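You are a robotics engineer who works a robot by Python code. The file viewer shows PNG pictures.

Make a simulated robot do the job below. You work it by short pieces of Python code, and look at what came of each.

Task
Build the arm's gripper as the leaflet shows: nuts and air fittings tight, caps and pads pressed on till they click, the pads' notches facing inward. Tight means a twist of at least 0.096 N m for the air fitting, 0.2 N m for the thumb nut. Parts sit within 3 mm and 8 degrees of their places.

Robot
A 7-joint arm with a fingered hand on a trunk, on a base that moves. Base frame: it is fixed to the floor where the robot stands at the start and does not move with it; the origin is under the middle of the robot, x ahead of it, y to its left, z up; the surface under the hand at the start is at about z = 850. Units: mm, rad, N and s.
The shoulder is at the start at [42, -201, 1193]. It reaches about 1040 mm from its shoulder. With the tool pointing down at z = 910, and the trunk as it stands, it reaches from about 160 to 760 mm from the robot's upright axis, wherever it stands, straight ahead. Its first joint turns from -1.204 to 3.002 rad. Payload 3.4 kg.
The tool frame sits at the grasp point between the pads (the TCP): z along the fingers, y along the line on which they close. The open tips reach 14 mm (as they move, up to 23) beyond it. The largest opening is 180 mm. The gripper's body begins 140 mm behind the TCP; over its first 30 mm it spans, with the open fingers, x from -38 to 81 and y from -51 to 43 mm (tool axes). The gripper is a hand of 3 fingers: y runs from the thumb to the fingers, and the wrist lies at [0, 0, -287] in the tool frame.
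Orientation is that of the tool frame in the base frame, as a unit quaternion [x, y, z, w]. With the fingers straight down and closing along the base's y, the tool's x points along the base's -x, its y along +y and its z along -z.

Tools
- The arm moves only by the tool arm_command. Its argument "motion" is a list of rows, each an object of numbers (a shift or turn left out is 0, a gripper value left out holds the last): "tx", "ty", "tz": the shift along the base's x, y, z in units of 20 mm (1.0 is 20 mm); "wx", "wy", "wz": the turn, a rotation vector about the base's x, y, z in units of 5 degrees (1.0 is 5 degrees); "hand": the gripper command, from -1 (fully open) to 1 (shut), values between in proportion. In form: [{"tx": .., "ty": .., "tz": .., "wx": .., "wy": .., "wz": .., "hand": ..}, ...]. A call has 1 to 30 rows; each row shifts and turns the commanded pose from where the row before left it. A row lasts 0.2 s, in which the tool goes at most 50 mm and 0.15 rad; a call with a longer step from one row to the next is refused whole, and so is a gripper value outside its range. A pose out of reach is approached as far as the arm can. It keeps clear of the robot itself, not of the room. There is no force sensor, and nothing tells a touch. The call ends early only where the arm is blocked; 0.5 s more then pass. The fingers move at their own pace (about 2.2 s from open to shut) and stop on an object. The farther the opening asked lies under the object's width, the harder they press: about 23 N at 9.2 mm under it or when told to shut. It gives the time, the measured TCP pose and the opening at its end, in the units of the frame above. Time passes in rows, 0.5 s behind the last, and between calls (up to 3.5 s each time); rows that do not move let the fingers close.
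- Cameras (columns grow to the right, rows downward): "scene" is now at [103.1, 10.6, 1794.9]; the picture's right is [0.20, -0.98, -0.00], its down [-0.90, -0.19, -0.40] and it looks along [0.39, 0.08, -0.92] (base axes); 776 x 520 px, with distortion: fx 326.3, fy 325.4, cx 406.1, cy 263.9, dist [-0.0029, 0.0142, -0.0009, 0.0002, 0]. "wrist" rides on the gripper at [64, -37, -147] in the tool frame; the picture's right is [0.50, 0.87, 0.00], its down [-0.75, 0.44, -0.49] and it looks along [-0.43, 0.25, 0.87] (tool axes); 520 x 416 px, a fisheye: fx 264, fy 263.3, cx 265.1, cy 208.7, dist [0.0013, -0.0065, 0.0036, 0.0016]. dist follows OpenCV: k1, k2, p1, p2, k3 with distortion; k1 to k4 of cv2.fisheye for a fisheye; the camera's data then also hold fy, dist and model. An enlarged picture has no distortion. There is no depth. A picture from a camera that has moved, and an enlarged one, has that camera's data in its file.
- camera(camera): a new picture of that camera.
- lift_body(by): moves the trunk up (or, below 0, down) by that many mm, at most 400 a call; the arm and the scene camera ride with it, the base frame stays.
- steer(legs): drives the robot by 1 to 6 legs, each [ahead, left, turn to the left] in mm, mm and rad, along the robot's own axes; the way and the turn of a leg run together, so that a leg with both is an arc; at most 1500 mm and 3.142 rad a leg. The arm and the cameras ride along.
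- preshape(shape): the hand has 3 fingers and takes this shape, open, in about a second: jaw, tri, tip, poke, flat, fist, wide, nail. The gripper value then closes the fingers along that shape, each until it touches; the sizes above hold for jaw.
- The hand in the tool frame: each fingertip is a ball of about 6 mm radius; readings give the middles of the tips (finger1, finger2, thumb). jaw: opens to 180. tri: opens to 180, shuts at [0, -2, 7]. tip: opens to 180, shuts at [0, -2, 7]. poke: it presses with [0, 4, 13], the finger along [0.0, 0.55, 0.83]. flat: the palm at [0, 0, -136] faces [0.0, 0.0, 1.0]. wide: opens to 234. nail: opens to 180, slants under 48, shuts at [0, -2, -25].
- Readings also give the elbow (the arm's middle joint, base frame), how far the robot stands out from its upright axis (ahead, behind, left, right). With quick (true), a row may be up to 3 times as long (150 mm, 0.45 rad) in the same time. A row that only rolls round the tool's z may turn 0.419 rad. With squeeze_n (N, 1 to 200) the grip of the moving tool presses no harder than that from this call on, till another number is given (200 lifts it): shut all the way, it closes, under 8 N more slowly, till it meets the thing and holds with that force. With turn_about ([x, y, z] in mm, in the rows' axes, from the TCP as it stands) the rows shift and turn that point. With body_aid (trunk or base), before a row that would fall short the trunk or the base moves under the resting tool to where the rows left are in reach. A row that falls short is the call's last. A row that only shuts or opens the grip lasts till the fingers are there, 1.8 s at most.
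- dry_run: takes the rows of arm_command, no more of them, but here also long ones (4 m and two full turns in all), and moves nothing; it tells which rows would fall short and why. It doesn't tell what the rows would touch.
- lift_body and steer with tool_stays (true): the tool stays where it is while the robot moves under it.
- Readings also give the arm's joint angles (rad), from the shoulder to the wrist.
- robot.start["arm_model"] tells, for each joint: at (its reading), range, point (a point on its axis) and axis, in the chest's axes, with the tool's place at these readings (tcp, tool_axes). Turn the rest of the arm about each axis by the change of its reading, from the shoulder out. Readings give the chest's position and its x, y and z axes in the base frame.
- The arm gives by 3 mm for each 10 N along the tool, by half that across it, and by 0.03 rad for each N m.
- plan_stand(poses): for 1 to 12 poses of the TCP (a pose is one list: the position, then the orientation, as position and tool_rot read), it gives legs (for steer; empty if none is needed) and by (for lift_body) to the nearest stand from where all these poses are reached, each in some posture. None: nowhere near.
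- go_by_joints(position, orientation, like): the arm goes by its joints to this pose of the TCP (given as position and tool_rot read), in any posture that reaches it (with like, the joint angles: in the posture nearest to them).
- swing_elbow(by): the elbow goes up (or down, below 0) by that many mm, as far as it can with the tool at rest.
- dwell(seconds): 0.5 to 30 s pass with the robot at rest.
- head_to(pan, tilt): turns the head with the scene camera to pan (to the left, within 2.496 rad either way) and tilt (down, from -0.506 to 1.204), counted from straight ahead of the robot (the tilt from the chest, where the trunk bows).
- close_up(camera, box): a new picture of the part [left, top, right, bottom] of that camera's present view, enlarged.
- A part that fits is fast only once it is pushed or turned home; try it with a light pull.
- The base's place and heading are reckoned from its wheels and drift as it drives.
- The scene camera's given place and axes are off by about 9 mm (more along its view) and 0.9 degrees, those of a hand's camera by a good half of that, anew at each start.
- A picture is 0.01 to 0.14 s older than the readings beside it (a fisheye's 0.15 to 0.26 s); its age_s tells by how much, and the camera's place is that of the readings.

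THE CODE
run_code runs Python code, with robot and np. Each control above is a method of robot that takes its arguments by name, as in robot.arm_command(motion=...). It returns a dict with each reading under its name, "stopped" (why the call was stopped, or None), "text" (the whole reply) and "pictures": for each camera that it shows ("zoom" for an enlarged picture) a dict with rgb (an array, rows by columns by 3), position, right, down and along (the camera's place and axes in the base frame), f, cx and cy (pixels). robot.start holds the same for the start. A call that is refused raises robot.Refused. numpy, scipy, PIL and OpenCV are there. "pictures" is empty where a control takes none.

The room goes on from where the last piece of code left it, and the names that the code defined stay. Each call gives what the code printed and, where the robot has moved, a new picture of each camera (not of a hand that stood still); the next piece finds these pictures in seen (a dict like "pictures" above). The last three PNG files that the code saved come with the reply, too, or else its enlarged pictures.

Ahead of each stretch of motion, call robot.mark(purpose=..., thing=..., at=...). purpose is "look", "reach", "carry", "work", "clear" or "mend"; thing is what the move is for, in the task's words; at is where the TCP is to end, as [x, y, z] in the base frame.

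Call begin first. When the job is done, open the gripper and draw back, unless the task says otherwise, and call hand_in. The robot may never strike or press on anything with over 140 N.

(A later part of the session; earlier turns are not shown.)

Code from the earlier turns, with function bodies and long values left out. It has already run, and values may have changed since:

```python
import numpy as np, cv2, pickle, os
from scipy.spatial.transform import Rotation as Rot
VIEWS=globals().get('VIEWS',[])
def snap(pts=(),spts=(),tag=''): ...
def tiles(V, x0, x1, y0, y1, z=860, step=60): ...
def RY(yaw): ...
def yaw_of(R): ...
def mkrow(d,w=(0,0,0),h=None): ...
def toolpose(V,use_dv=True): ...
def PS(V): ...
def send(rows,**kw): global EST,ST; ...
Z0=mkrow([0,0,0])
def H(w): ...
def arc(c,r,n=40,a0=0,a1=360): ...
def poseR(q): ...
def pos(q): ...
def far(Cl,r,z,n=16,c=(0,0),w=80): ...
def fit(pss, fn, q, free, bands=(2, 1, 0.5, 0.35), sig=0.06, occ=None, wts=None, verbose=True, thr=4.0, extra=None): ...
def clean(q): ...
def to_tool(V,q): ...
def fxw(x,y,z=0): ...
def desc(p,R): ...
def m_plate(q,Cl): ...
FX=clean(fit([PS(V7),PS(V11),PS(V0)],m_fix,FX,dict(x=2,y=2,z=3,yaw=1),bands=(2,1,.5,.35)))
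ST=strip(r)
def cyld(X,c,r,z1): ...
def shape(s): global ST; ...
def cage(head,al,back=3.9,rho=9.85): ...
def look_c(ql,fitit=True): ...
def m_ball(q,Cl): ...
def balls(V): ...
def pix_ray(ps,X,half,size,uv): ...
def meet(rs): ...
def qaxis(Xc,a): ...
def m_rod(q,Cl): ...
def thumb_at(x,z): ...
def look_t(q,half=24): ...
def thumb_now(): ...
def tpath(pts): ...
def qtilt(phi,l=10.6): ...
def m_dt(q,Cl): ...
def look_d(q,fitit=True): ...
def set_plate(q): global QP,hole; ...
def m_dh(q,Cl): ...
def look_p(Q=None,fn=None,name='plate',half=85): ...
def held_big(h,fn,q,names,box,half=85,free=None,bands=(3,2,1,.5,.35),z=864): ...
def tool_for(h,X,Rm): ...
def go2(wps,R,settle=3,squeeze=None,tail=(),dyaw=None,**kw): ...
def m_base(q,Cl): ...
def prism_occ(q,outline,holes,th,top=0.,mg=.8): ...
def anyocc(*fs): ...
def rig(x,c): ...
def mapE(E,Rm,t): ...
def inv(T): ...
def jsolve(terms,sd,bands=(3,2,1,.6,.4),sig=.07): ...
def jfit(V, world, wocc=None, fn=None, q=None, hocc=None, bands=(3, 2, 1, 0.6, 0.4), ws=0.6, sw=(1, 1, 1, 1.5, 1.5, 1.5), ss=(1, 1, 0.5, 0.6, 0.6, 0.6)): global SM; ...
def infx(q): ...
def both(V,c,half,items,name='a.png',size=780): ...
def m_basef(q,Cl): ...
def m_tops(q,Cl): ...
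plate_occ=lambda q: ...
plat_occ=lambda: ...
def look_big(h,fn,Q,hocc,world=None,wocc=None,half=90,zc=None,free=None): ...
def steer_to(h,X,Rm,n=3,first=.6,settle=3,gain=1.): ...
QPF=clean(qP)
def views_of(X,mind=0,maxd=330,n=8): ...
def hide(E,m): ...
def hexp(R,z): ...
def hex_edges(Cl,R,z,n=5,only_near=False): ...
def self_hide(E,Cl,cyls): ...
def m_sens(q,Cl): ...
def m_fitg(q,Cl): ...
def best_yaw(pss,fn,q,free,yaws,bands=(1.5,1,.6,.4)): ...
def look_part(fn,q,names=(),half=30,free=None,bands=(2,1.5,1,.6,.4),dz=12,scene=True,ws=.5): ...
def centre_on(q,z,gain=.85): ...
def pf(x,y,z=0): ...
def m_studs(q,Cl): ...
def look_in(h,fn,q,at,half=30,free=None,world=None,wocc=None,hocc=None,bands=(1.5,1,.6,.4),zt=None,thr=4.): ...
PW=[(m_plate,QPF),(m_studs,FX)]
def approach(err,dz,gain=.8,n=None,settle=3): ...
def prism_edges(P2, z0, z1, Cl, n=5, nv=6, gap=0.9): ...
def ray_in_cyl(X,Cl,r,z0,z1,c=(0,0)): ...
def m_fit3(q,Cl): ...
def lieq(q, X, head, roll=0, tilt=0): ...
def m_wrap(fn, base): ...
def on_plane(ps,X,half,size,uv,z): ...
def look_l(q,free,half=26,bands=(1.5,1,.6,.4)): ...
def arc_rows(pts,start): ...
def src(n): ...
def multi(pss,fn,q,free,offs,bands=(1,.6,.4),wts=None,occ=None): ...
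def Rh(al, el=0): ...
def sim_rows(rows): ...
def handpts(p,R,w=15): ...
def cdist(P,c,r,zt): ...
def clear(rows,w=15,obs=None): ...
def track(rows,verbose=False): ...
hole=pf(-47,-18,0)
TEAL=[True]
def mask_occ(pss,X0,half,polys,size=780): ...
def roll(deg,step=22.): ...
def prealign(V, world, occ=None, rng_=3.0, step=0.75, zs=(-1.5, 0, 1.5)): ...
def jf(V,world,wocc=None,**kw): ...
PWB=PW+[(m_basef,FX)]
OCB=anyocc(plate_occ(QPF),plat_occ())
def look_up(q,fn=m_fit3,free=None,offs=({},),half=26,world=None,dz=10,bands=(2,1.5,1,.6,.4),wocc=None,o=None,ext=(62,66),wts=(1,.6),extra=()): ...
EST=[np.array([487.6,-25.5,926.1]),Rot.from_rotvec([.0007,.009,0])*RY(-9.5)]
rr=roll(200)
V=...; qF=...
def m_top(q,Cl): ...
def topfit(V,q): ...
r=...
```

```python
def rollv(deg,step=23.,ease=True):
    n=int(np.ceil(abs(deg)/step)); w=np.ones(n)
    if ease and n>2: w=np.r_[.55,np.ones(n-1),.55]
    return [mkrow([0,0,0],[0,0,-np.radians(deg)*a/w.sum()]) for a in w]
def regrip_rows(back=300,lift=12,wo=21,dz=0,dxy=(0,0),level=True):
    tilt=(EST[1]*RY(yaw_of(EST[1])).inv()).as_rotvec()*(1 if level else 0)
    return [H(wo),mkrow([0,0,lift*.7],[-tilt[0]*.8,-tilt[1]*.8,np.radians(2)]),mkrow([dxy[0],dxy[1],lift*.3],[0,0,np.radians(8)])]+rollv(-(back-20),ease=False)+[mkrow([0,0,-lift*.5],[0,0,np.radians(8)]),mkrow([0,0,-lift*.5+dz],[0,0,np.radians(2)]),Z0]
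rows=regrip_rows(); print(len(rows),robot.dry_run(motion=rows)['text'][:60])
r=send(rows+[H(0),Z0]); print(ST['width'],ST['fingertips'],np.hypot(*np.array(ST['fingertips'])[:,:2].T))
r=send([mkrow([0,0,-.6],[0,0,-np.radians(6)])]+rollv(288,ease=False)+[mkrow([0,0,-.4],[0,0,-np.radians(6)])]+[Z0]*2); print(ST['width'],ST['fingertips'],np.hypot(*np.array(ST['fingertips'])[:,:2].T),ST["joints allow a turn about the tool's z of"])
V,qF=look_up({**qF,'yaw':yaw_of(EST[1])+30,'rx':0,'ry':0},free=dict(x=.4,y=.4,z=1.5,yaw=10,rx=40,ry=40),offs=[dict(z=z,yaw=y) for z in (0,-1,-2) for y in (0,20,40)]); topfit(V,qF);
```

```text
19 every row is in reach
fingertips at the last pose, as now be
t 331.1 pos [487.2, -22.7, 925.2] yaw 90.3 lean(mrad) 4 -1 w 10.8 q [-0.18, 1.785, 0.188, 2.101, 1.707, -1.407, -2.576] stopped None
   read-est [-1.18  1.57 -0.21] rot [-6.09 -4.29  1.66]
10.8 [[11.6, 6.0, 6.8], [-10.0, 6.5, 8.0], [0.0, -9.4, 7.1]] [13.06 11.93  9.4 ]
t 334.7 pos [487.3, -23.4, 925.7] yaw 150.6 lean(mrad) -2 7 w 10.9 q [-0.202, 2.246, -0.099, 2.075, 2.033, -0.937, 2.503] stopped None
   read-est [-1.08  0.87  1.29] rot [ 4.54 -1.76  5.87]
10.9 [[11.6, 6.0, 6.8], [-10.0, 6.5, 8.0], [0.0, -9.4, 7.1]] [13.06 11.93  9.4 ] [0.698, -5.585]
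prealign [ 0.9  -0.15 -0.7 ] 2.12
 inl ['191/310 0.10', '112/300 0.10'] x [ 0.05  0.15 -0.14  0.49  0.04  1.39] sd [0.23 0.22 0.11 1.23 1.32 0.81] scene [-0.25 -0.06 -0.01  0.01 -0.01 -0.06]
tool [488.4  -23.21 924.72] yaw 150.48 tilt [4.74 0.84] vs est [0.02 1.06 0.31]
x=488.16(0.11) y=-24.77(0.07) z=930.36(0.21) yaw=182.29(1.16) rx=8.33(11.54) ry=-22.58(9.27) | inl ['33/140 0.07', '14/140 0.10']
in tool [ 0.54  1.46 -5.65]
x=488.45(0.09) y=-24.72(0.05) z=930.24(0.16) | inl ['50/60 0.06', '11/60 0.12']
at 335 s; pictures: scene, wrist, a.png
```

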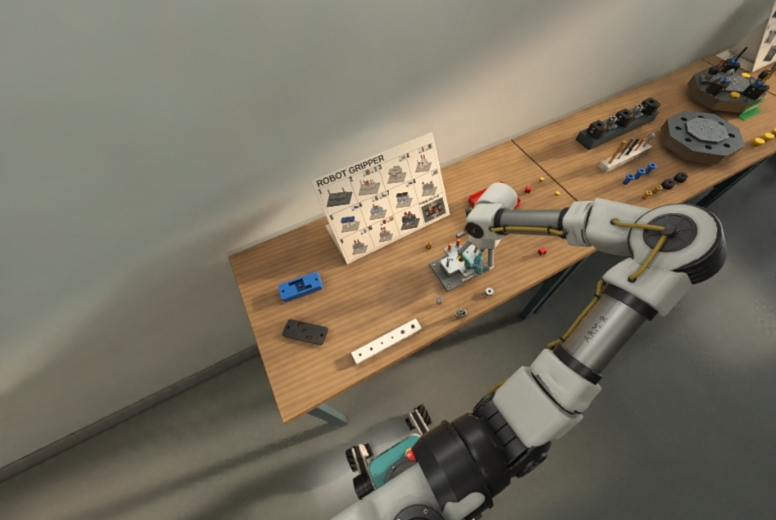

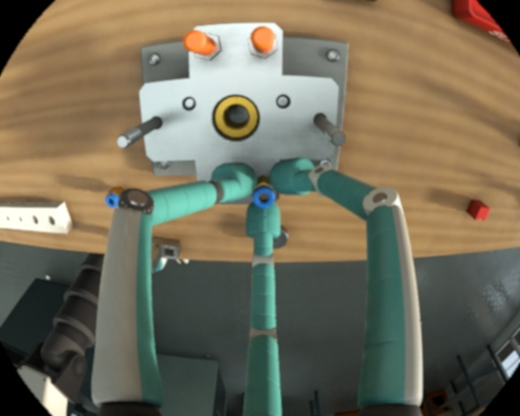

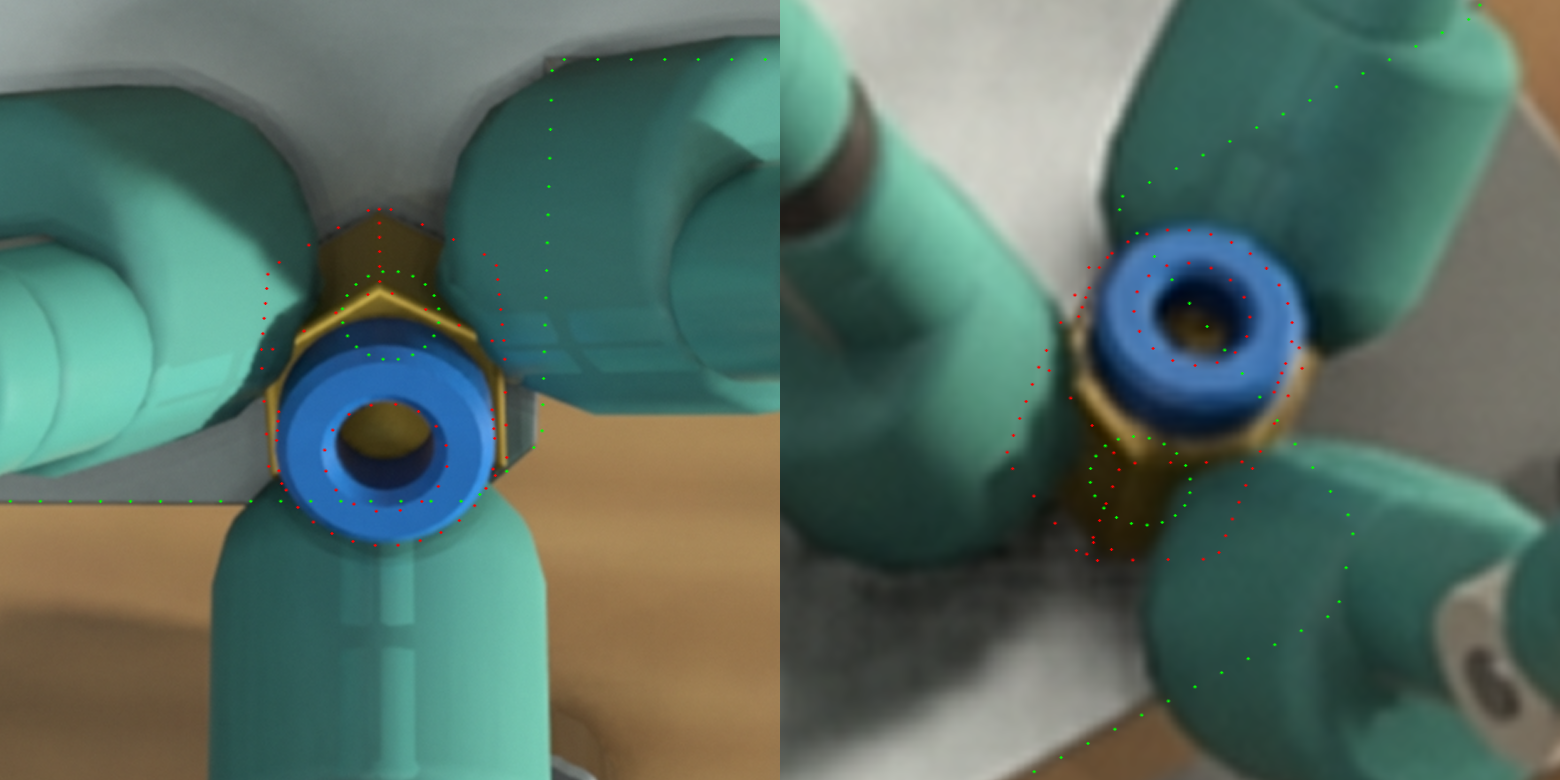

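```python
d=np.r_[(hole-EST[0])[:2]*.7,0]
r=send([mkrow(d,[0,0,-np.radians(6)])]+rollv(22,step=12)+[Z0]*3); print(ST['width'],ST['fingertips'],np.hypot(*np.array(ST['fingertips'])[:,:2].T),ST["joints allow a turn about the tool's z of"])
V,qF=look_up({**qF,'rx':0,'ry':0},free=dict(x=.4,y=.4,z=1.5,yaw=10,rx=40,ry=40),offs=[dict(z=z,yaw=y) for z in (0,-1) for y in (0,-14,-28)]); topfit(V,qF);
```

```text
t 335.9 pos [488.0, -23.5, 924.9] yaw 122.5 lean(mrad) 1 2 w 10.9 q [-0.22, 2.327, -0.136, 2.07, 2.11, -0.862, 2.939] stopped None
   read-est [-0.11  0.97  0.18] rot [-2.82  0.52  0.55]
10.9 [[9.1, 5.9, 7.5], [-10.0, 6.5, 8.0], [-0.3, -10.5, 6.2]] [10.85 11.93 10.5 ] [0.349, -6.109]
prealign [ 0.9   0.55 -1.4 ] 2.16
 inl ['176/273 0.10', '88/264 0.10'] x [-0.29  0.37 -1.15  0.09 -0.16 -1.04] sd [0.21 0.22 0.16 1.29 1.16 0.83] scene [ 0.2   0.13 -0.    0.02  0.02 -0.03]
tool [488.89 -24.53 924.02] yaw 122.44 tilt [ 2.41 -1.77] vs est [ 0.78 -0.06 -0.7 ]
x=488.30(0.22) y=-25.03(0.14) z=929.21(0.49) yaw=154.12(1.17) rx=-7.13(11.24) ry=-8.43(14.41) | inl ['34/140 0.08', '6/140 0.07']
in tool [ 0.1   0.75 -5.2 ]
x=489.06(0.06) y=-25.44(0.04) z=930.51(0.10) | inl ['48/60 0.05', '24/60 0.09']
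at 336 s; pictures: scene, wrist, a.png
```

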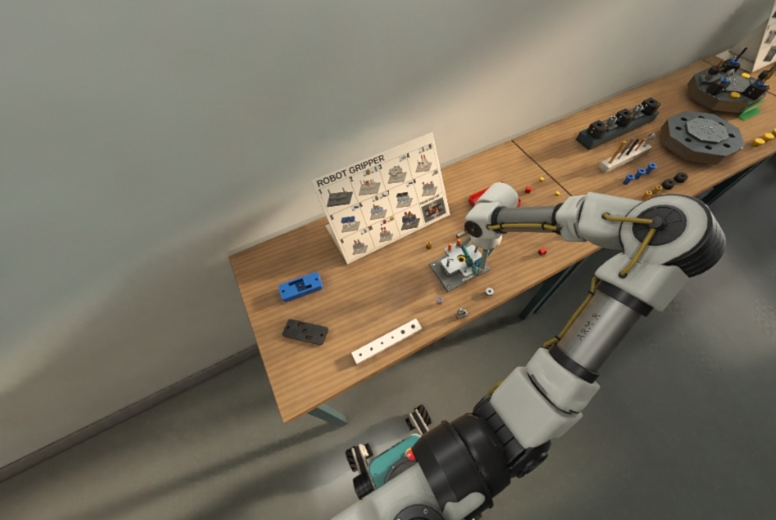

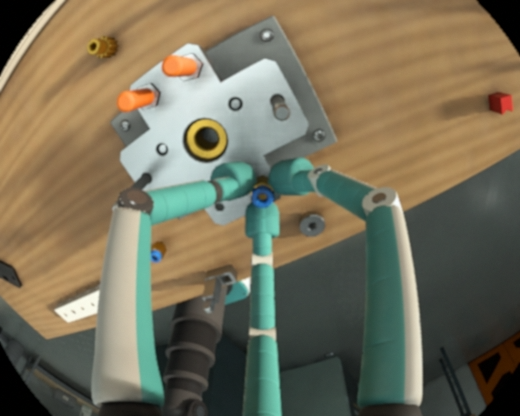

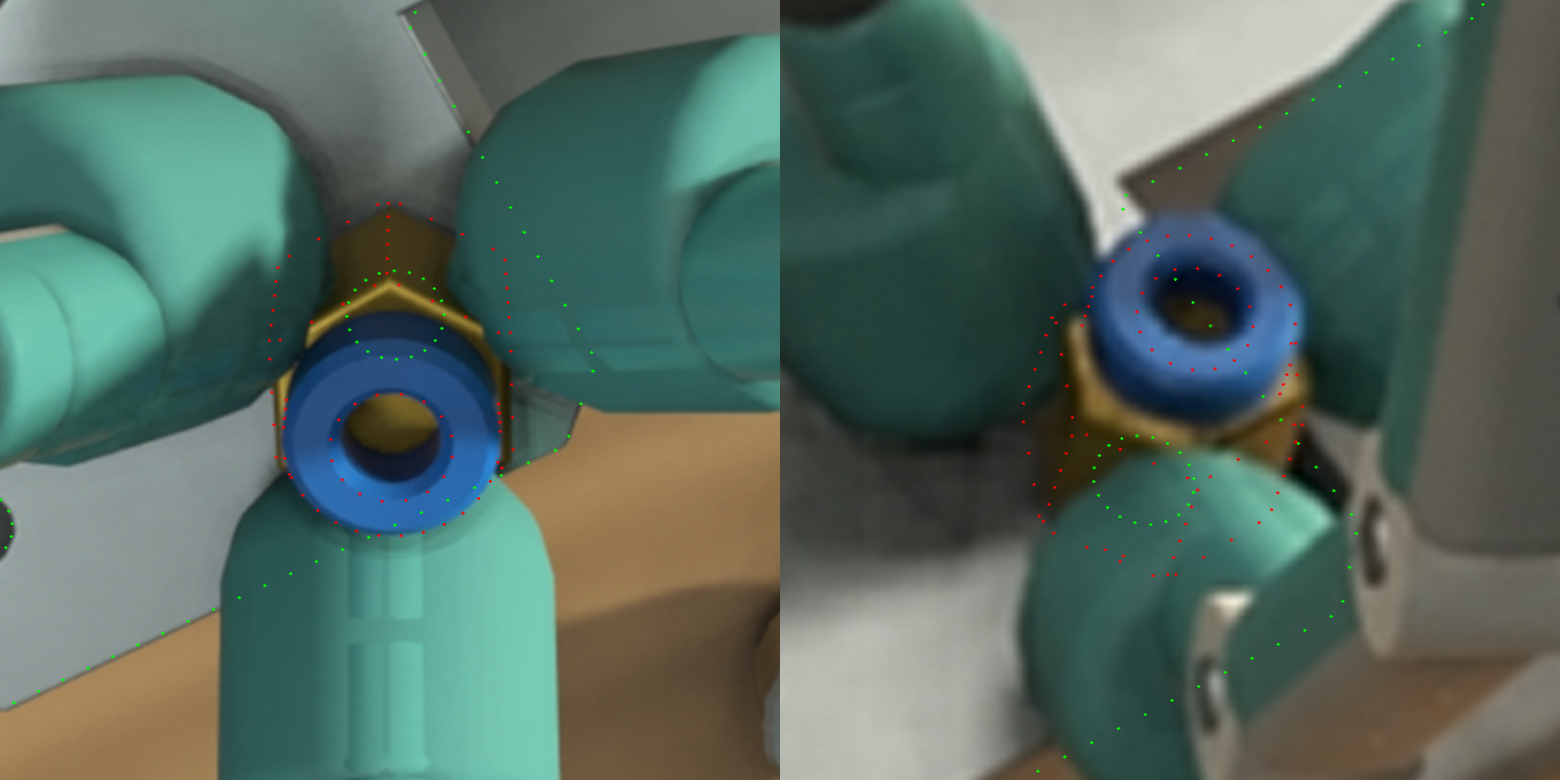

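```python
def look_plate(V=None):
    V=snap(spts=[fxw(a,b,-10) for a in (-45,45) for b in (-70,0,70)]+[pf(-47,0,10)]); tiles(V,fxw(-65,0)[0],fxw(65,0)[0],fxw(0,-90)[1],fxw(0,90)[1],z=860,step=70); tiles(V,fxw(-65,0)[0],fxw(65,0)[0],fxw(0,-70)[1],fxw(0,70)[1],z=930,step=70)
    jf(V,[(m_basef,FX),(m_studs,FX),(m_tops,FX)],OCB); print('tool',desc(*toolpose(V)))
    q=fit([PS(V),V['SS']],m_plate,clean(QPF),dict(x=1,y=1,z=2,yaw=1,rx=20,ry=20),wts=[1,.6]); print(pos(q)-pos(QPF)); return V,clean(q)
V,qP=look_plate(); both(V,pos(QPF),90,[(m_plate,qP),(m_basef,FX),(m_studs,FX)])
r_=topfit(V,qF)
```

```text
prealign [ 0.55  0.9  -0.7 ] 1.98
 inl ['101/129 0.08', '57/141 0.08'] x [-0.15 -0.13 -0.39  0.27 -0.13  1.08] sd [0.15 0.16 0.12 0.74 0.75 0.62] scene [-0.12 -0.47  0.06  0.01  0.    0.  ]
tool [488.6  -24.8  925.49] yaw 122.56 tilt [ 2.59 -1.74]
x=534.76(0.03) y=-6.91(0.03) z=909.09(0.07) yaw=0.95(0.03) rx=-1.63(1.53) ry=35.49(2.00) | inl ['239/432 0.10', '98/432 0.11']
[-0.19  0.01  0.68]
x=488.41(0.05) y=-25.49(0.05) z=931.26(0.09) | inl ['48/60 0.07', '24/60 0.10']
at 336 s; pictures: a.png
```

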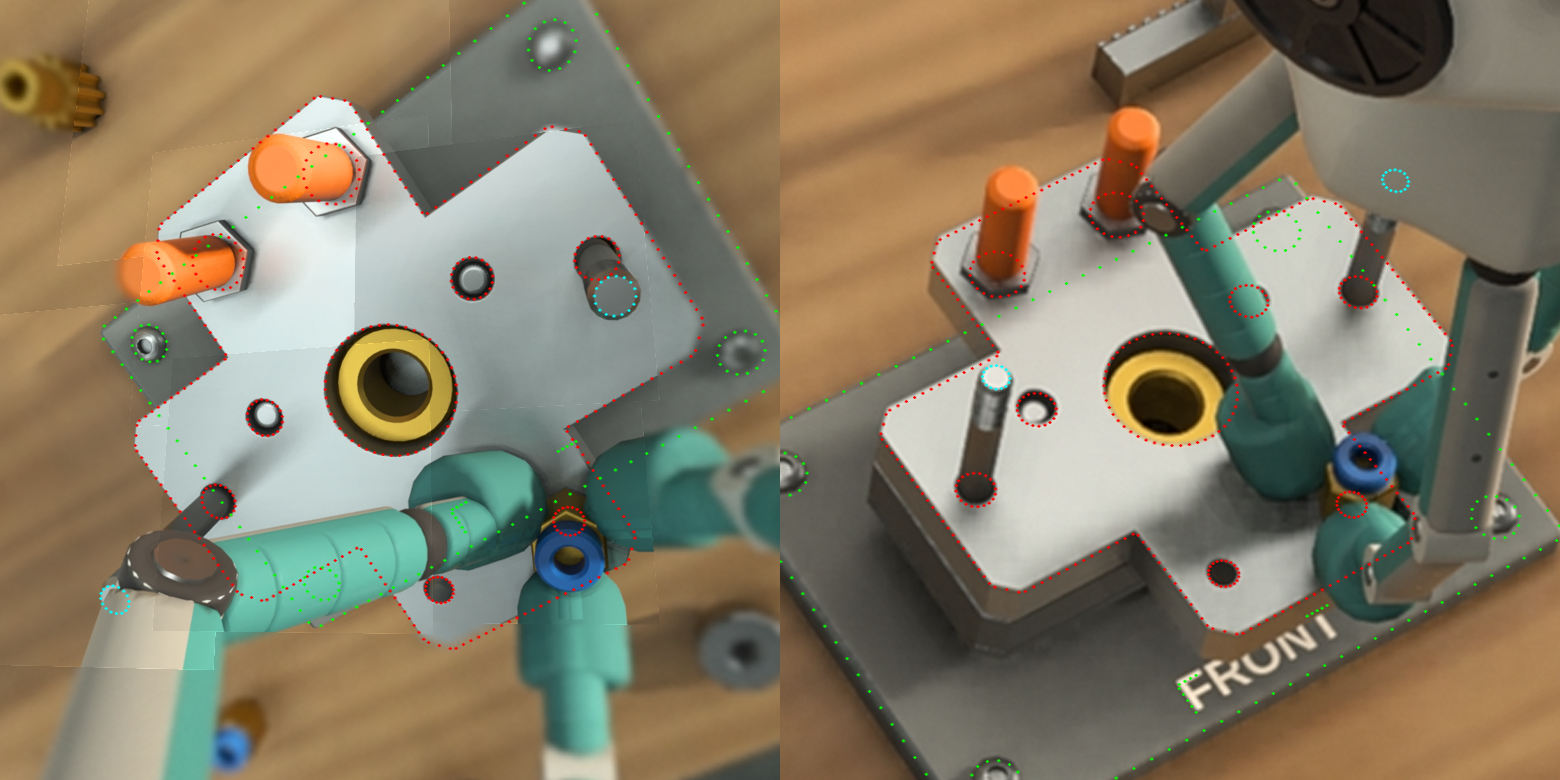

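```python
rows=[mkrow([-.3,-.1,-1.2]),mkrow([-.3,-.1,-1.1]),Z0]+regrip_rows(back=330,dz=.2); print(len(rows),robot.dry_run(motion=rows)['text'][:30])
r=send(rows+[H(0),Z0]); print(ST['width'],ST['fingertips'],np.hypot(*np.array(ST['fingertips'])[:,:2].T))
def screw_rows(deg,dz,k=3):
    a=np.radians(8); part=(deg-8*k)/(k-1); rows=[]
    for i in range(k):
        rows.append(mkrow([0,0,dz/k],[0,0,-a]))
        if i<k-1: rows+=rollv(part,ease=False)
    return rows
r=send(screw_rows(325,-1.2)+[Z0]*3); print(ST['width'],ST['fingertips'],np.hypot(*np.array(ST['fingertips'])[:,:2].T),ST["joints allow a turn about the tool's z of"])
V,qP=look_plate(); r_=topfit(V,{**qF,'x':hole[0],'y':hole[1],'z':928.5})
qF=multi([PS(V),V['SS']],m_fit3,{**clean(r_),'yaw':150},dict(x=.2,y=.2,z=.3,yaw=10,rx=20,ry=20),[dict(yaw=y) for y in (0,15,30,45)],wts=[1,.6])
print('top over plate',((pos(r_)-pos(qP))@poseR(qP))); both(V,pos(qF)-[0,0,10],26,[(m_fit3,qF),(m_plate,qP)])
```

```text
23 every row is in reach
fingerti
t 342.7 pos [485.5, -26.0, 923.4] yaw 92.1 lean(mrad) 0 -0 w 13.1 q [-0.178, 1.778, 0.19, 2.096, 1.709, -1.415, -2.615] stopped None
   read-est [-2.5  -1.    0.01] rot [-0.31  0.54 -7.89]
13.1 [[9.1, 5.9, 7.5], [-11.1, 8.4, 7.2], [0.6, -12.7, 7.0]] [10.85 13.92 12.71]
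t 346.9 pos [486.6, -25.2, 922.2] yaw 127.0 lean(mrad) 6 -1 w 11.4 q [-0.183, 2.218, -0.105, 2.087, 1.993, -0.953, 2.934] stopped None
   read-est [-1.4  -0.2   0.01] rot [-1.42 -6.   -9.34]
11.4 [[8.1, 4.2, 5.8], [-8.9, 3.3, 7.5], [0.2, -10.8, 6.9]] [ 9.12  9.49 10.8 ] [0.349, -5.934]
prealign [-1.2  -0.15 -0.7 ] 2.14
 inl ['99/140 0.07', '54/132 0.08'] x [ 0.05  0.27 -0.05 -0.72  0.41 -0.32] sd [0.14 0.17 0.09 0.82 0.75 0.61] scene [ 0.03  0.08 -0.01 -0.01 -0.    0.02]
tool [486.96 -25.79 922.07] yaw 126.95 tilt [-0.49 -3.91]
x=534.33(0.03) y=-7.15(0.03) z=908.58(0.07) yaw=0.63(0.03) rx=1.58(1.52) ry=10.20(1.97) | inl ['253/432 0.10', '97/432 0.10']
[-0.62 -0.23  0.18]
x=487.49(0.06) y=-25.48(0.05) z=928.85(0.11) | inl ['50/60 0.04', '24/60 0.11']
x=487.49(0.09) y=-25.46(0.07) z=928.91(0.16) yaw=146.33(0.82) rx=-2.33(11.78) ry=9.65(10.04) | inl ['36/140 0.07', '9/140 0.07']
top over plate [-47.24 -17.78  19.82]
at 347 s; pictures: scene, wrist, a.png
```

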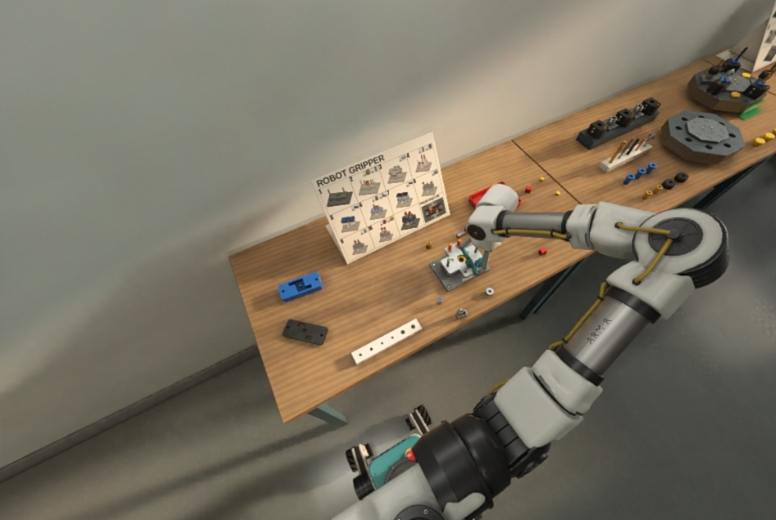

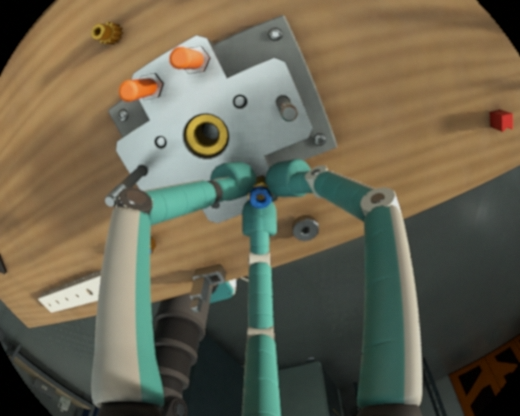

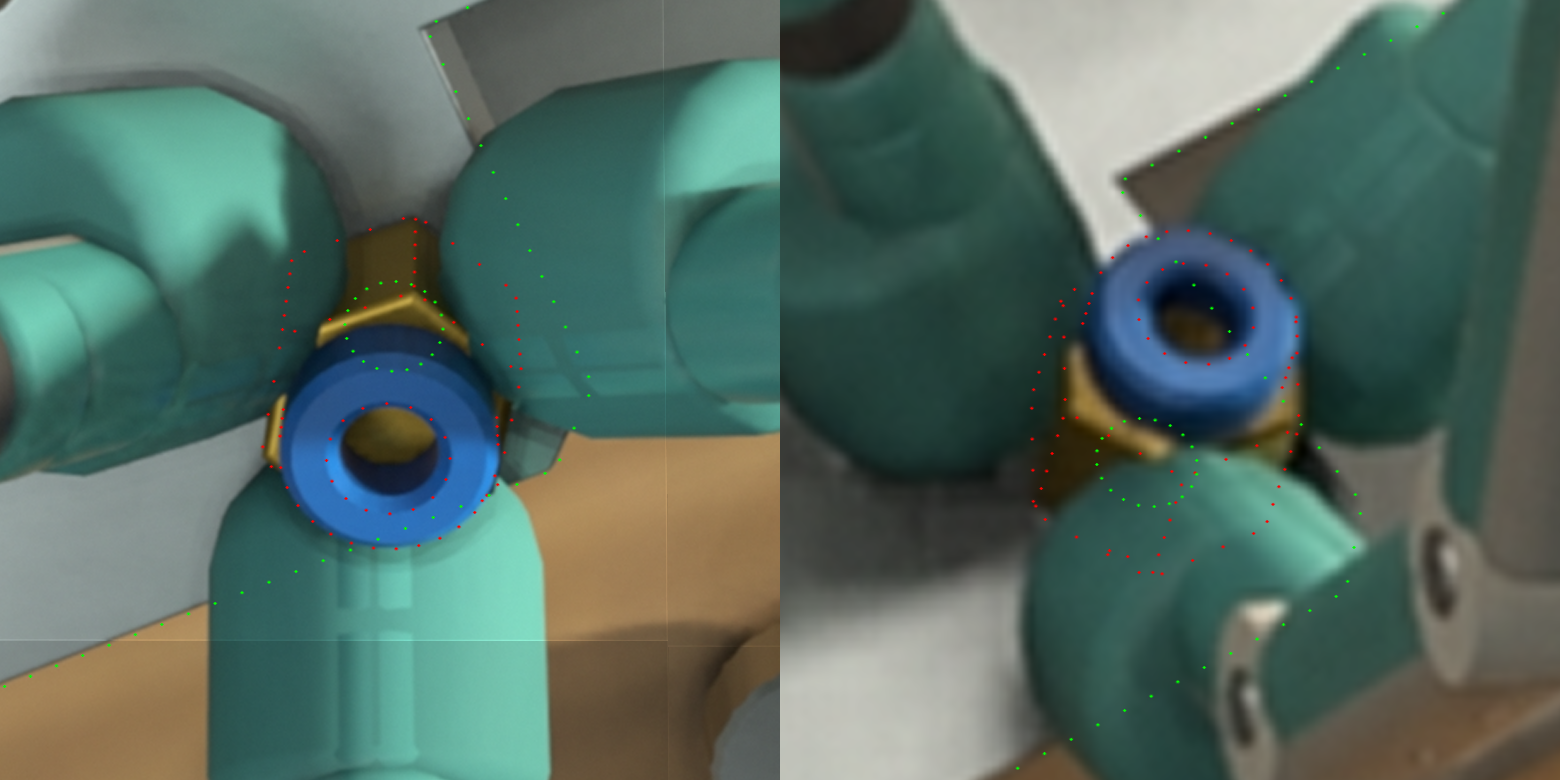

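```python
d=np.r_[(hole+[-.3,-.2,0]-EST[0])[:2]*.7,-.1]
r=send([mkrow(d,[0,0,-np.radians(7)])]+rollv(10,step=12)+[Z0]*3); print(ST['width'],ST['fingertips'],np.hypot(*np.array(ST['fingertips'])[:,:2].T),ST["joints allow a turn about the tool's z of"])
def check_fit(qF,hole,ys=(0,-8,-17),z=None):
    V,qP=look_plate(); r_=topfit(V,{**qF,'x':hole[0],'y':hole[1],'z':z or qF['z']})
    q=multi([PS(V),V['SS']],m_fit3,clean(r_),dict(x=.2,y=.2,z=.3,yaw=10,rx=20,ry=20),[dict(yaw=y) for y in ys],wts=[1,.6])
    print('top over plate',((pos(r_)-pos(qP))@poseR(qP)),'rel yaw',(q['yaw']-yaw_of(EST[1]))%60); both(V,pos(q)-[0,0,10],26,[(m_fit3,q),(m_plate,qP)]); return V,qP,clean(q)
V,qP,qF=check_fit(qF,hole)
```

```text
t 348.0 pos [486.7, -25.1, 921.9] yaw 110.2 lean(mrad) -2 -3 w 10.2 q [-0.29, 2.484, -0.192, 2.051, 2.297, -0.73, 3.023] stopped None
   read-est [-0.77  0.29 -0.07] rot [-1.67  5.89  4.39]
10.2 [[6.6, 3.0, 5.2], [-6.3, 4.7, 6.6], [0.4, -8.6, 5.9]] [7.25 7.86 8.61] [0.0, -6.283]
prealign [-0.15  0.55 -1.4 ] 2.03
 inl ['98/139 0.07', '52/142 0.09'] x [-0.23  0.12 -0.53  0.23  0.05  0.22] sd [0.17 0.15 0.13 0.72 0.79 0.59] scene [-0.1  -0.09  0.    0.02  0.02 -0.02]
tool [486.93 -25.32 921.29] yaw 110.19 tilt [-2.12  3.99]
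x=534.19(0.03) y=-6.86(0.04) z=908.18(0.10) yaw=0.66(0.04) rx=-5.41(2.19) ry=12.03(1.78) | inl ['207/432 0.08', '37/432 0.10']
[-0.76  0.06 -0.22]
x=487.57(0.05) y=-25.51(0.05) z=929.15(0.11) | inl ['55/60 0.04', '16/60 0.11']
x=487.55(0.08) y=-25.51(0.07) z=929.14(0.16) yaw=137.08(1.15) rx=3.79(13.55) ry=7.99(10.85) | inl ['26/140 0.05', '11/140 0.10']
top over plate [-47.08 -18.21  20.3 ] rel yaw 26.883612740973547
at 348 s; pictures: scene, wrist, a.png
```

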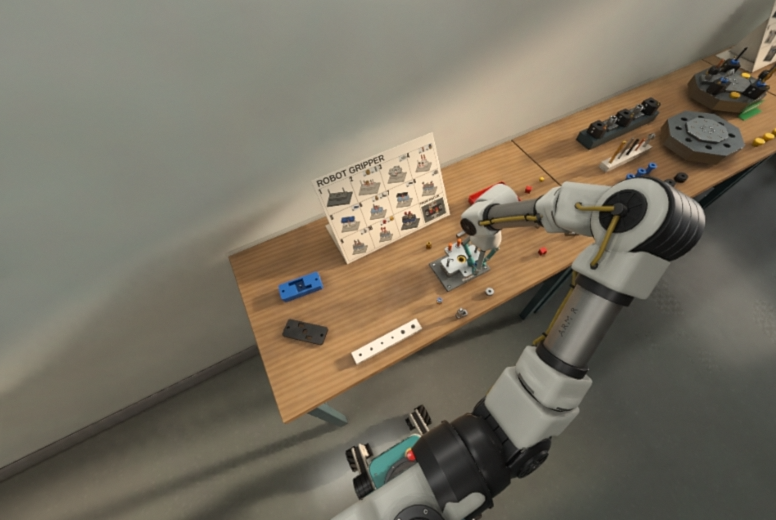

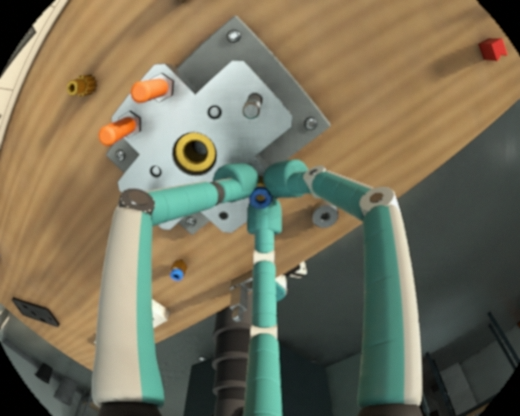

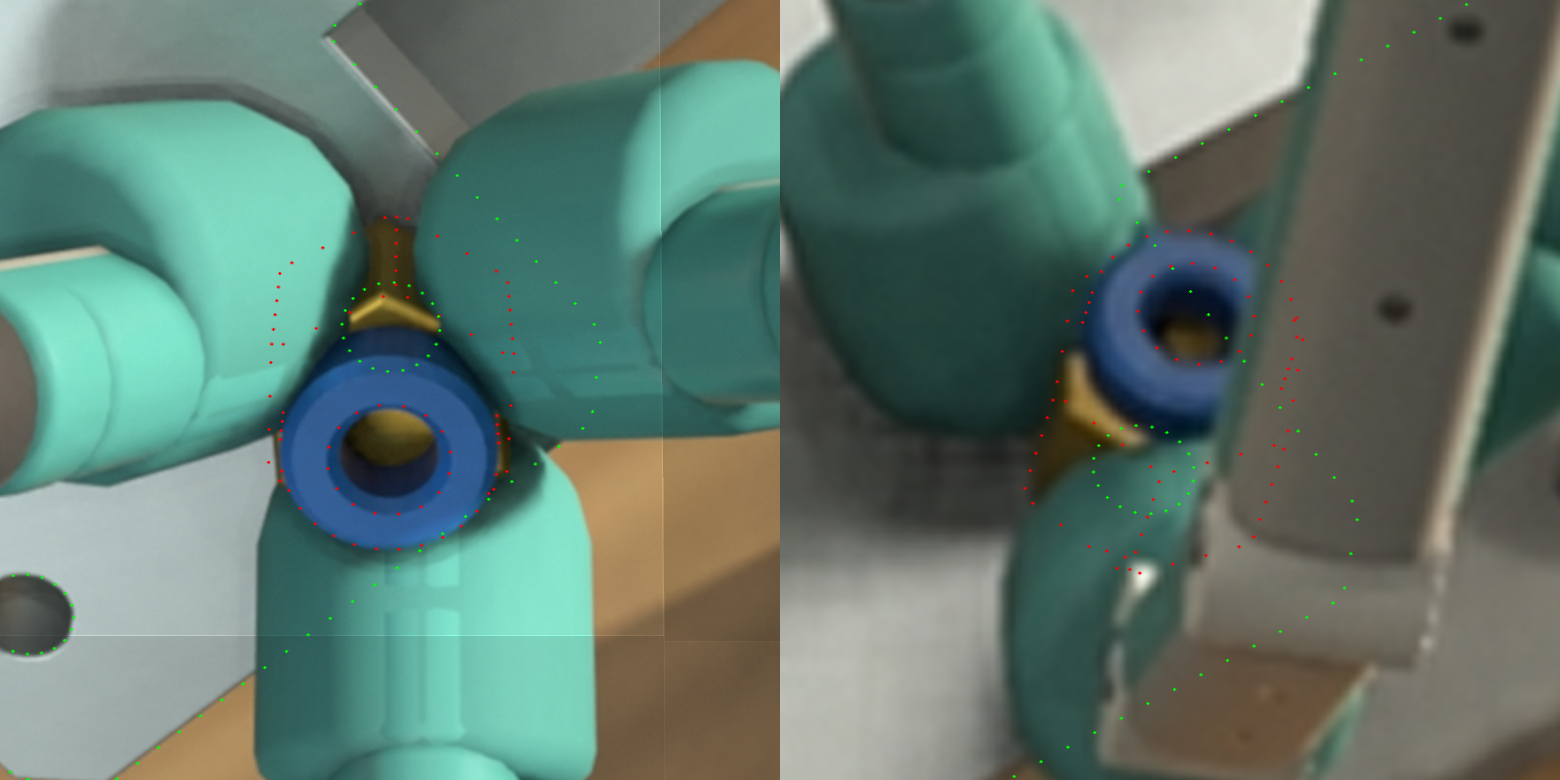

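```python
d=np.r_[(hole+[-.3,-.3,0]-EST[0])[:2]*.7,1.5]
r=send([H(23),mkrow(d,[0,0,np.radians(6)])]+rollv(-39,step=20,ease=False)+[Z0,H(0),Z0],squeeze_n=16); print(ST['width'],ST['fingertips'],np.hypot(*np.array(ST['fingertips'])[:,:2].T))
r=send(rollv(43,step=9)+[Z0]*3); print(ST['width'],ST['fingertips'],np.hypot(*np.array(ST['fingertips'])[:,:2].T),ST["joints allow a turn about the tool's z of"])
TEAL[0]=True
V,qP,qF=check_fit({**qF,'yaw':142},hole,ys=(0,-10,-20,-30,-40))
```

```text
t 351.5 pos [487.3, -25.3, 924.3] yaw 155.3 lean(mrad) -1 -4 w 12.6 q [-0.223, 2.325, -0.133, 2.072, 2.101, -0.866, 2.372] stopped None
   read-est [-0.16  0.02  1.51] rot [ 0.42 -0.46  1.69]
12.6 [[10.2, 4.9, 6.0], [-10.0, 7.1, 6.3], [-0.3, -12.2, 7.6]] [11.32 12.26 12.2 ]
t 353.4 pos [487.4, -25.2, 924.3] yaw 112.2 lean(mrad) -1 -4 w 12.6 q [-0.283, 2.48, -0.185, 2.051, 2.286, -0.742, 3.0] stopped None
   read-est [-0.06  0.12  1.51] rot [-2.17 -3.34 -0.31]
12.6 [[8.8, 5.9, 7.8], [-10.0, 7.1, 6.3], [-0.3, -12.2, 7.6]] [10.59 12.26 12.2 ] [0.0, -6.283]
prealign [ 1.25 -0.5   0.  ] 1.94
 inl ['100/134 0.07', '53/145 0.09'] x [-0.25 -0.11  0.29  0.67 -0.38 -1.05] sd [0.16 0.15 0.13 0.71 0.77 0.63] scene [ 0.1   0.08  0.    0.03  0.02 -0.  ]
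tool [488.26 -25.74 924.31] yaw 112.17 tilt [-3.26  4.47]
x=534.90(0.03) y=-7.03(0.03) z=909.02(0.06) yaw=0.40(0.04) rx=3.90(1.39) ry=8.70(1.62) | inl ['208/432 0.11', '188/432 0.10']
[-0.05 -0.11  0.61]
x=487.83(0.05) y=-25.14(0.05) z=928.93(0.09) | inl ['56/60 0.07', '16/60 0.08']
x=487.83(0.08) y=-25.16(0.07) z=929.01(0.14) yaw=95.71(0.78) rx=5.45(9.23) ry=7.46(10.62) | inl ['41/140 0.07', '16/140 0.11']
top over plate [-47.37 -17.7   19.57] rel yaw 43.534015378696296
at 353 s; pictures: scene, wrist, a.png
```

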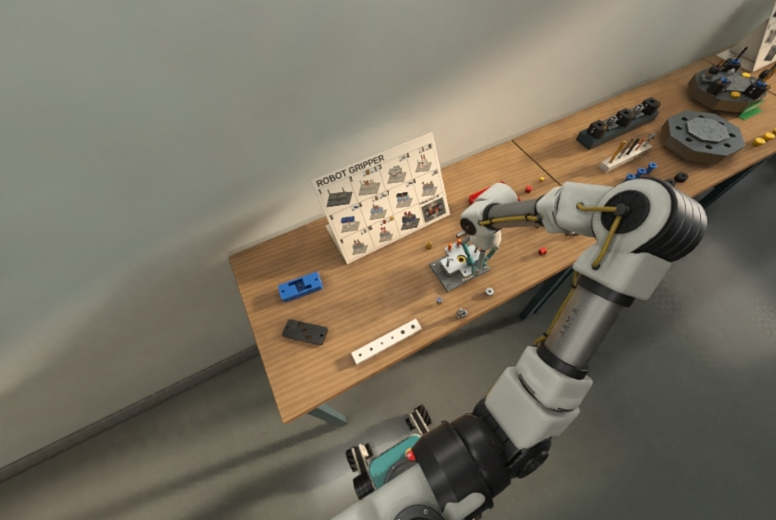

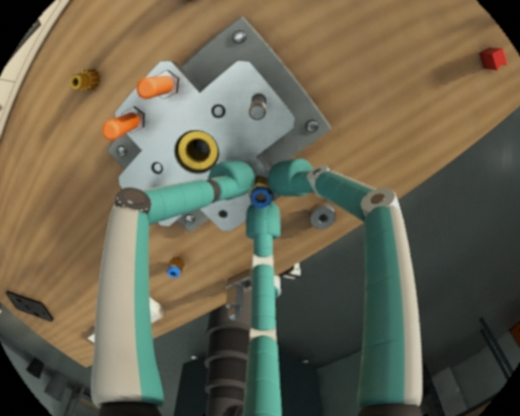

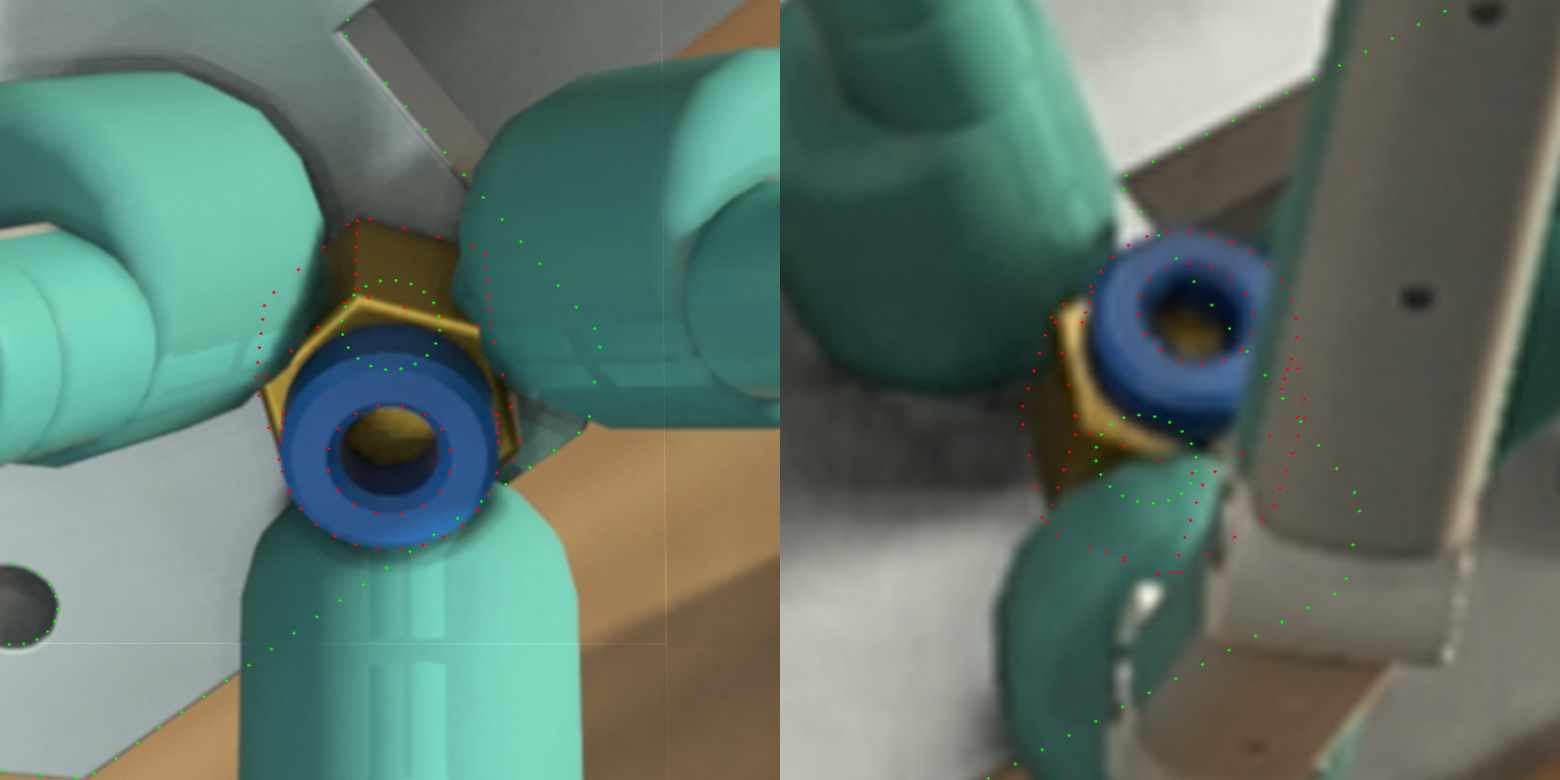

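```python
rows=regrip_rows(back=253.5,dz=0,dxy=(-.2,.3)); 
r=send(rows+[H(0),Z0],squeeze_n=16); print(ST['width'],ST['fingertips'],np.hypot(*np.array(ST['fingertips'])[:,:2].T))
r=send([mkrow([0,0,-.4],[0,0,-np.radians(8)])]+rollv(92,ease=False,step=20)+[Z0]*3); print(ST['width'],ST['fingertips'],np.hypot(*np.array(ST['fingertips'])[:,:2].T),ST["joints allow a turn about the tool's z of"])
V,qP,qF=check_fit({**qF,'yaw':95.7-100},hole,ys=(0,15,30,45))
```

```text
t 359.1 pos [487.4, -25.4, 923.9] yaw 5.8 lean(mrad) 0 0 w 12.0 q [-0.159, 1.861, 0.108, 2.096, 1.747, -1.321, -1.119] stopped None
   read-est [-0.66  0.04 -0.41] rot [-1.02 -0.45  3.01]
12.0 [[9.8, 6.5, 7.9], [-10.1, 6.1, 6.9], [-0.8, -9.6, 5.8]] [11.76 11.8   9.63]
t 361.0 pos [487.6, -24.6, 924.1] yaw -94.1 lean(mrad) -6 3 w 12.5 q [-0.159, 1.991, 0.026, 2.084, 1.838, -1.192, 0.59] stopped None
   read-est [-0.46  0.84  0.19] rot [2.78 6.63 3.38]
12.5 [[11.3, 4.3, 6.7], [-8.3, 7.5, 6.6], [-0.8, -9.6, 5.8]] [12.09 11.19  9.63] [2.793, -3.491]
prealign [-0.5  -0.85 -1.4 ] 1.95
 inl ['92/133 0.09', '59/139 0.09'] x [-0.32 -0.34 -0.04  0.24 -0.26  1.77] sd [0.2  0.2  0.12 0.79 0.89 0.9 ] scene [ 0.03 -0.17  0.01  0.02  0.   -0.03]
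tool [487.21 -25.96 923.34] yaw -93.98 tilt [4.2  4.66]
x=535.31(0.04) y=-6.61(0.03) z=908.48(0.09) yaw=-0.00(0.03) rx=1.91(1.30) ry=12.24(2.08) | inl ['204/432 0.09', '141/432 0.12']
[0.35 0.31 0.07]
x=487.70(0.18) y=-23.72(0.37) z=929.98(0.74) | inl ['57/60 0.04', '5/60 0.13']
x=487.70(0.07) y=-23.74(0.12) z=929.95(0.23) yaw=11.49(1.38) rx=-0.80(11.20) ry=-7.48(11.62) | inl ['38/140 0.07', '5/140 0.14']
top over plate [-47.87 -17.08  20.96] rel yaw 45.469299629829464
at 361 s; pictures: scene, wrist, a.png
```

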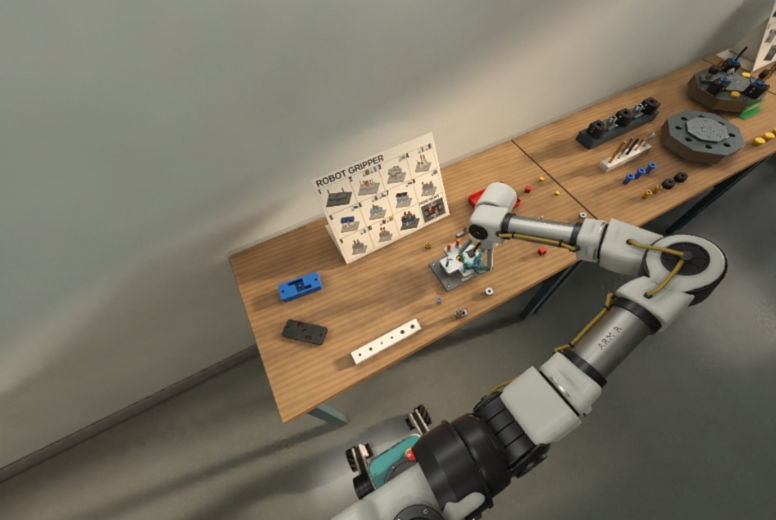

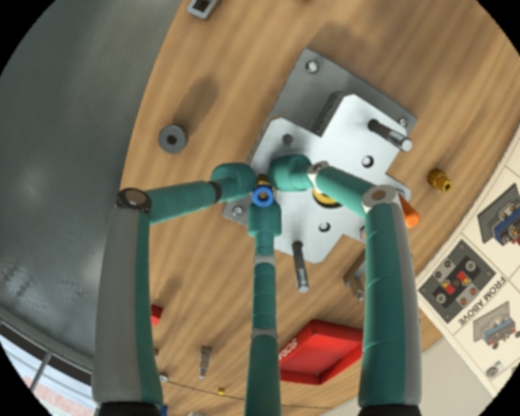

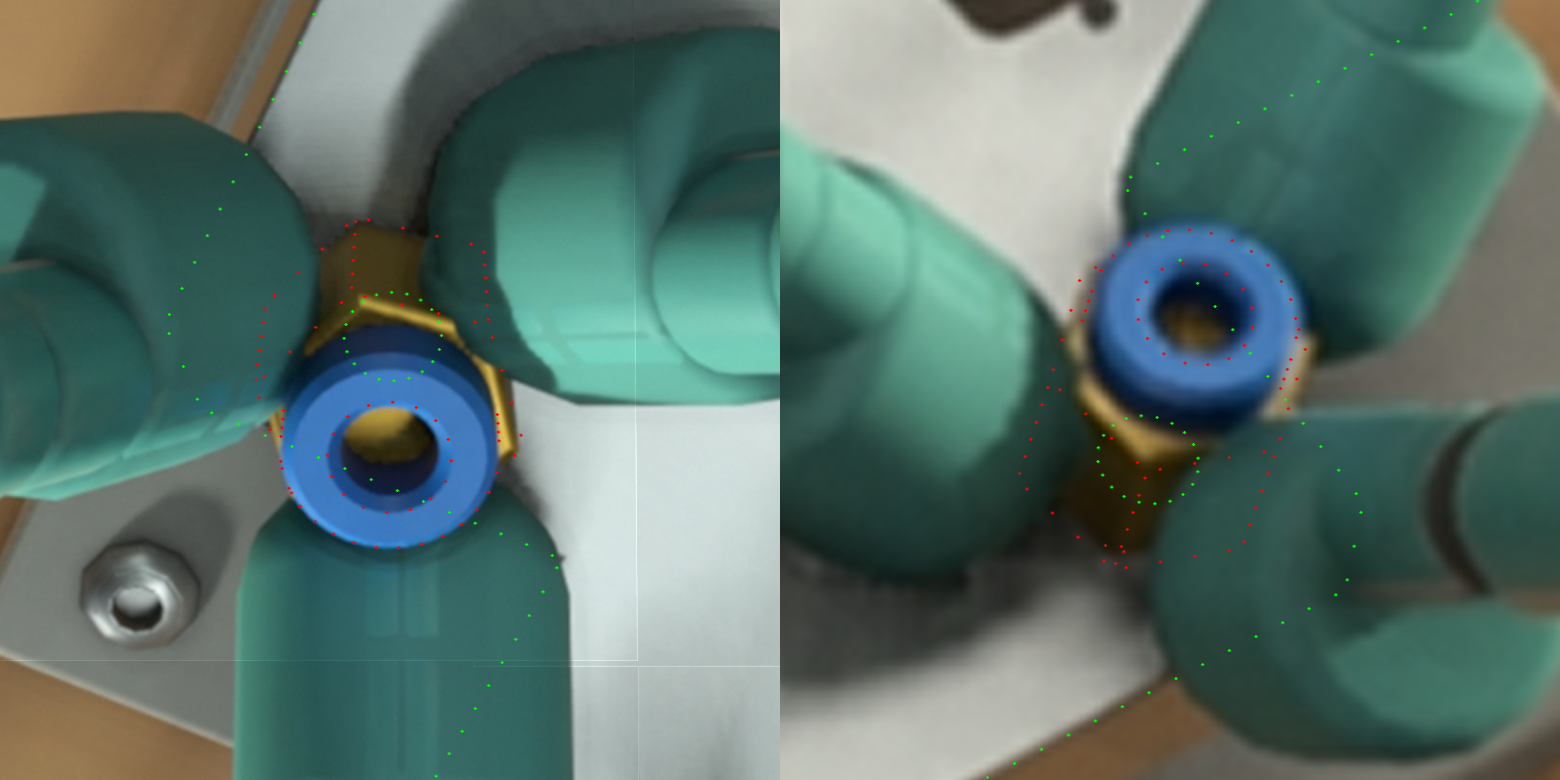

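```python
r=send(rollv(25,step=9)+[Z0]*3); ft=np.array(ST['fingertips']); print(ST['width'],ft,np.hypot(*ft[:,:2].T),np.degrees(np.arctan2(ft[:,1],ft[:,0])))
V,qP,qF=check_fit({**qF,'yaw':10,'z':928.6},hole,ys=(0,-12,-25))
```

```text
t 362.7 pos [487.3, -24.9, 923.2] yaw -119.1 lean(mrad) -6 6 w 12.5 q [-0.147, 2.044, -0.016, 2.087, 1.876, -1.138, 1.007] stopped None
   read-est [ 0.09  1.06 -0.14] rot [ 0.1   3.34 -1.7 ]
12.5 [[11.3  4.3  6.7]
 [-8.3  7.5  6.6]
 [-0.8 -9.6  5.8]] [12.09 11.19  9.63] [ 20.83 137.9  -94.76]
prealign [ 0.55 -0.5  -0.7 ] 2.32
 inl ['104/119 0.10', '53/141 0.08'] x [ 0.07 -0.28 -0.17  1.06 -0.55 -0.52] sd [0.18 0.18 0.12 0.85 0.84 0.86] scene [ 0.02 -0.   -0.01 -0.   -0.02 -0.01]
tool [487.06 -25.88 923.17] yaw -119.02 tilt [4.79 1.39]
x=535.69(0.04) y=-6.65(0.03) z=908.44(0.08) yaw=0.30(0.03) rx=2.33(1.21) ry=8.38(1.52) | inl ['220/432 0.09', '193/432 0.12']
[0.73 0.27 0.03]
x=488.56(0.04) y=-24.79(0.13) z=928.33(0.22) | inl ['51/60 0.05', '27/60 0.08']
x=488.59(0.06) y=-24.76(0.13) z=928.37(0.21) yaw=-10.52(0.65) rx=-6.73(9.57) ry=12.41(8.04) | inl ['43/140 0.07', '12/140 0.11']
top over plate [-47.39 -17.84  19.54] rel yaw 48.498611425779615
at 363 s; pictures: scene, wrist, a.png
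```

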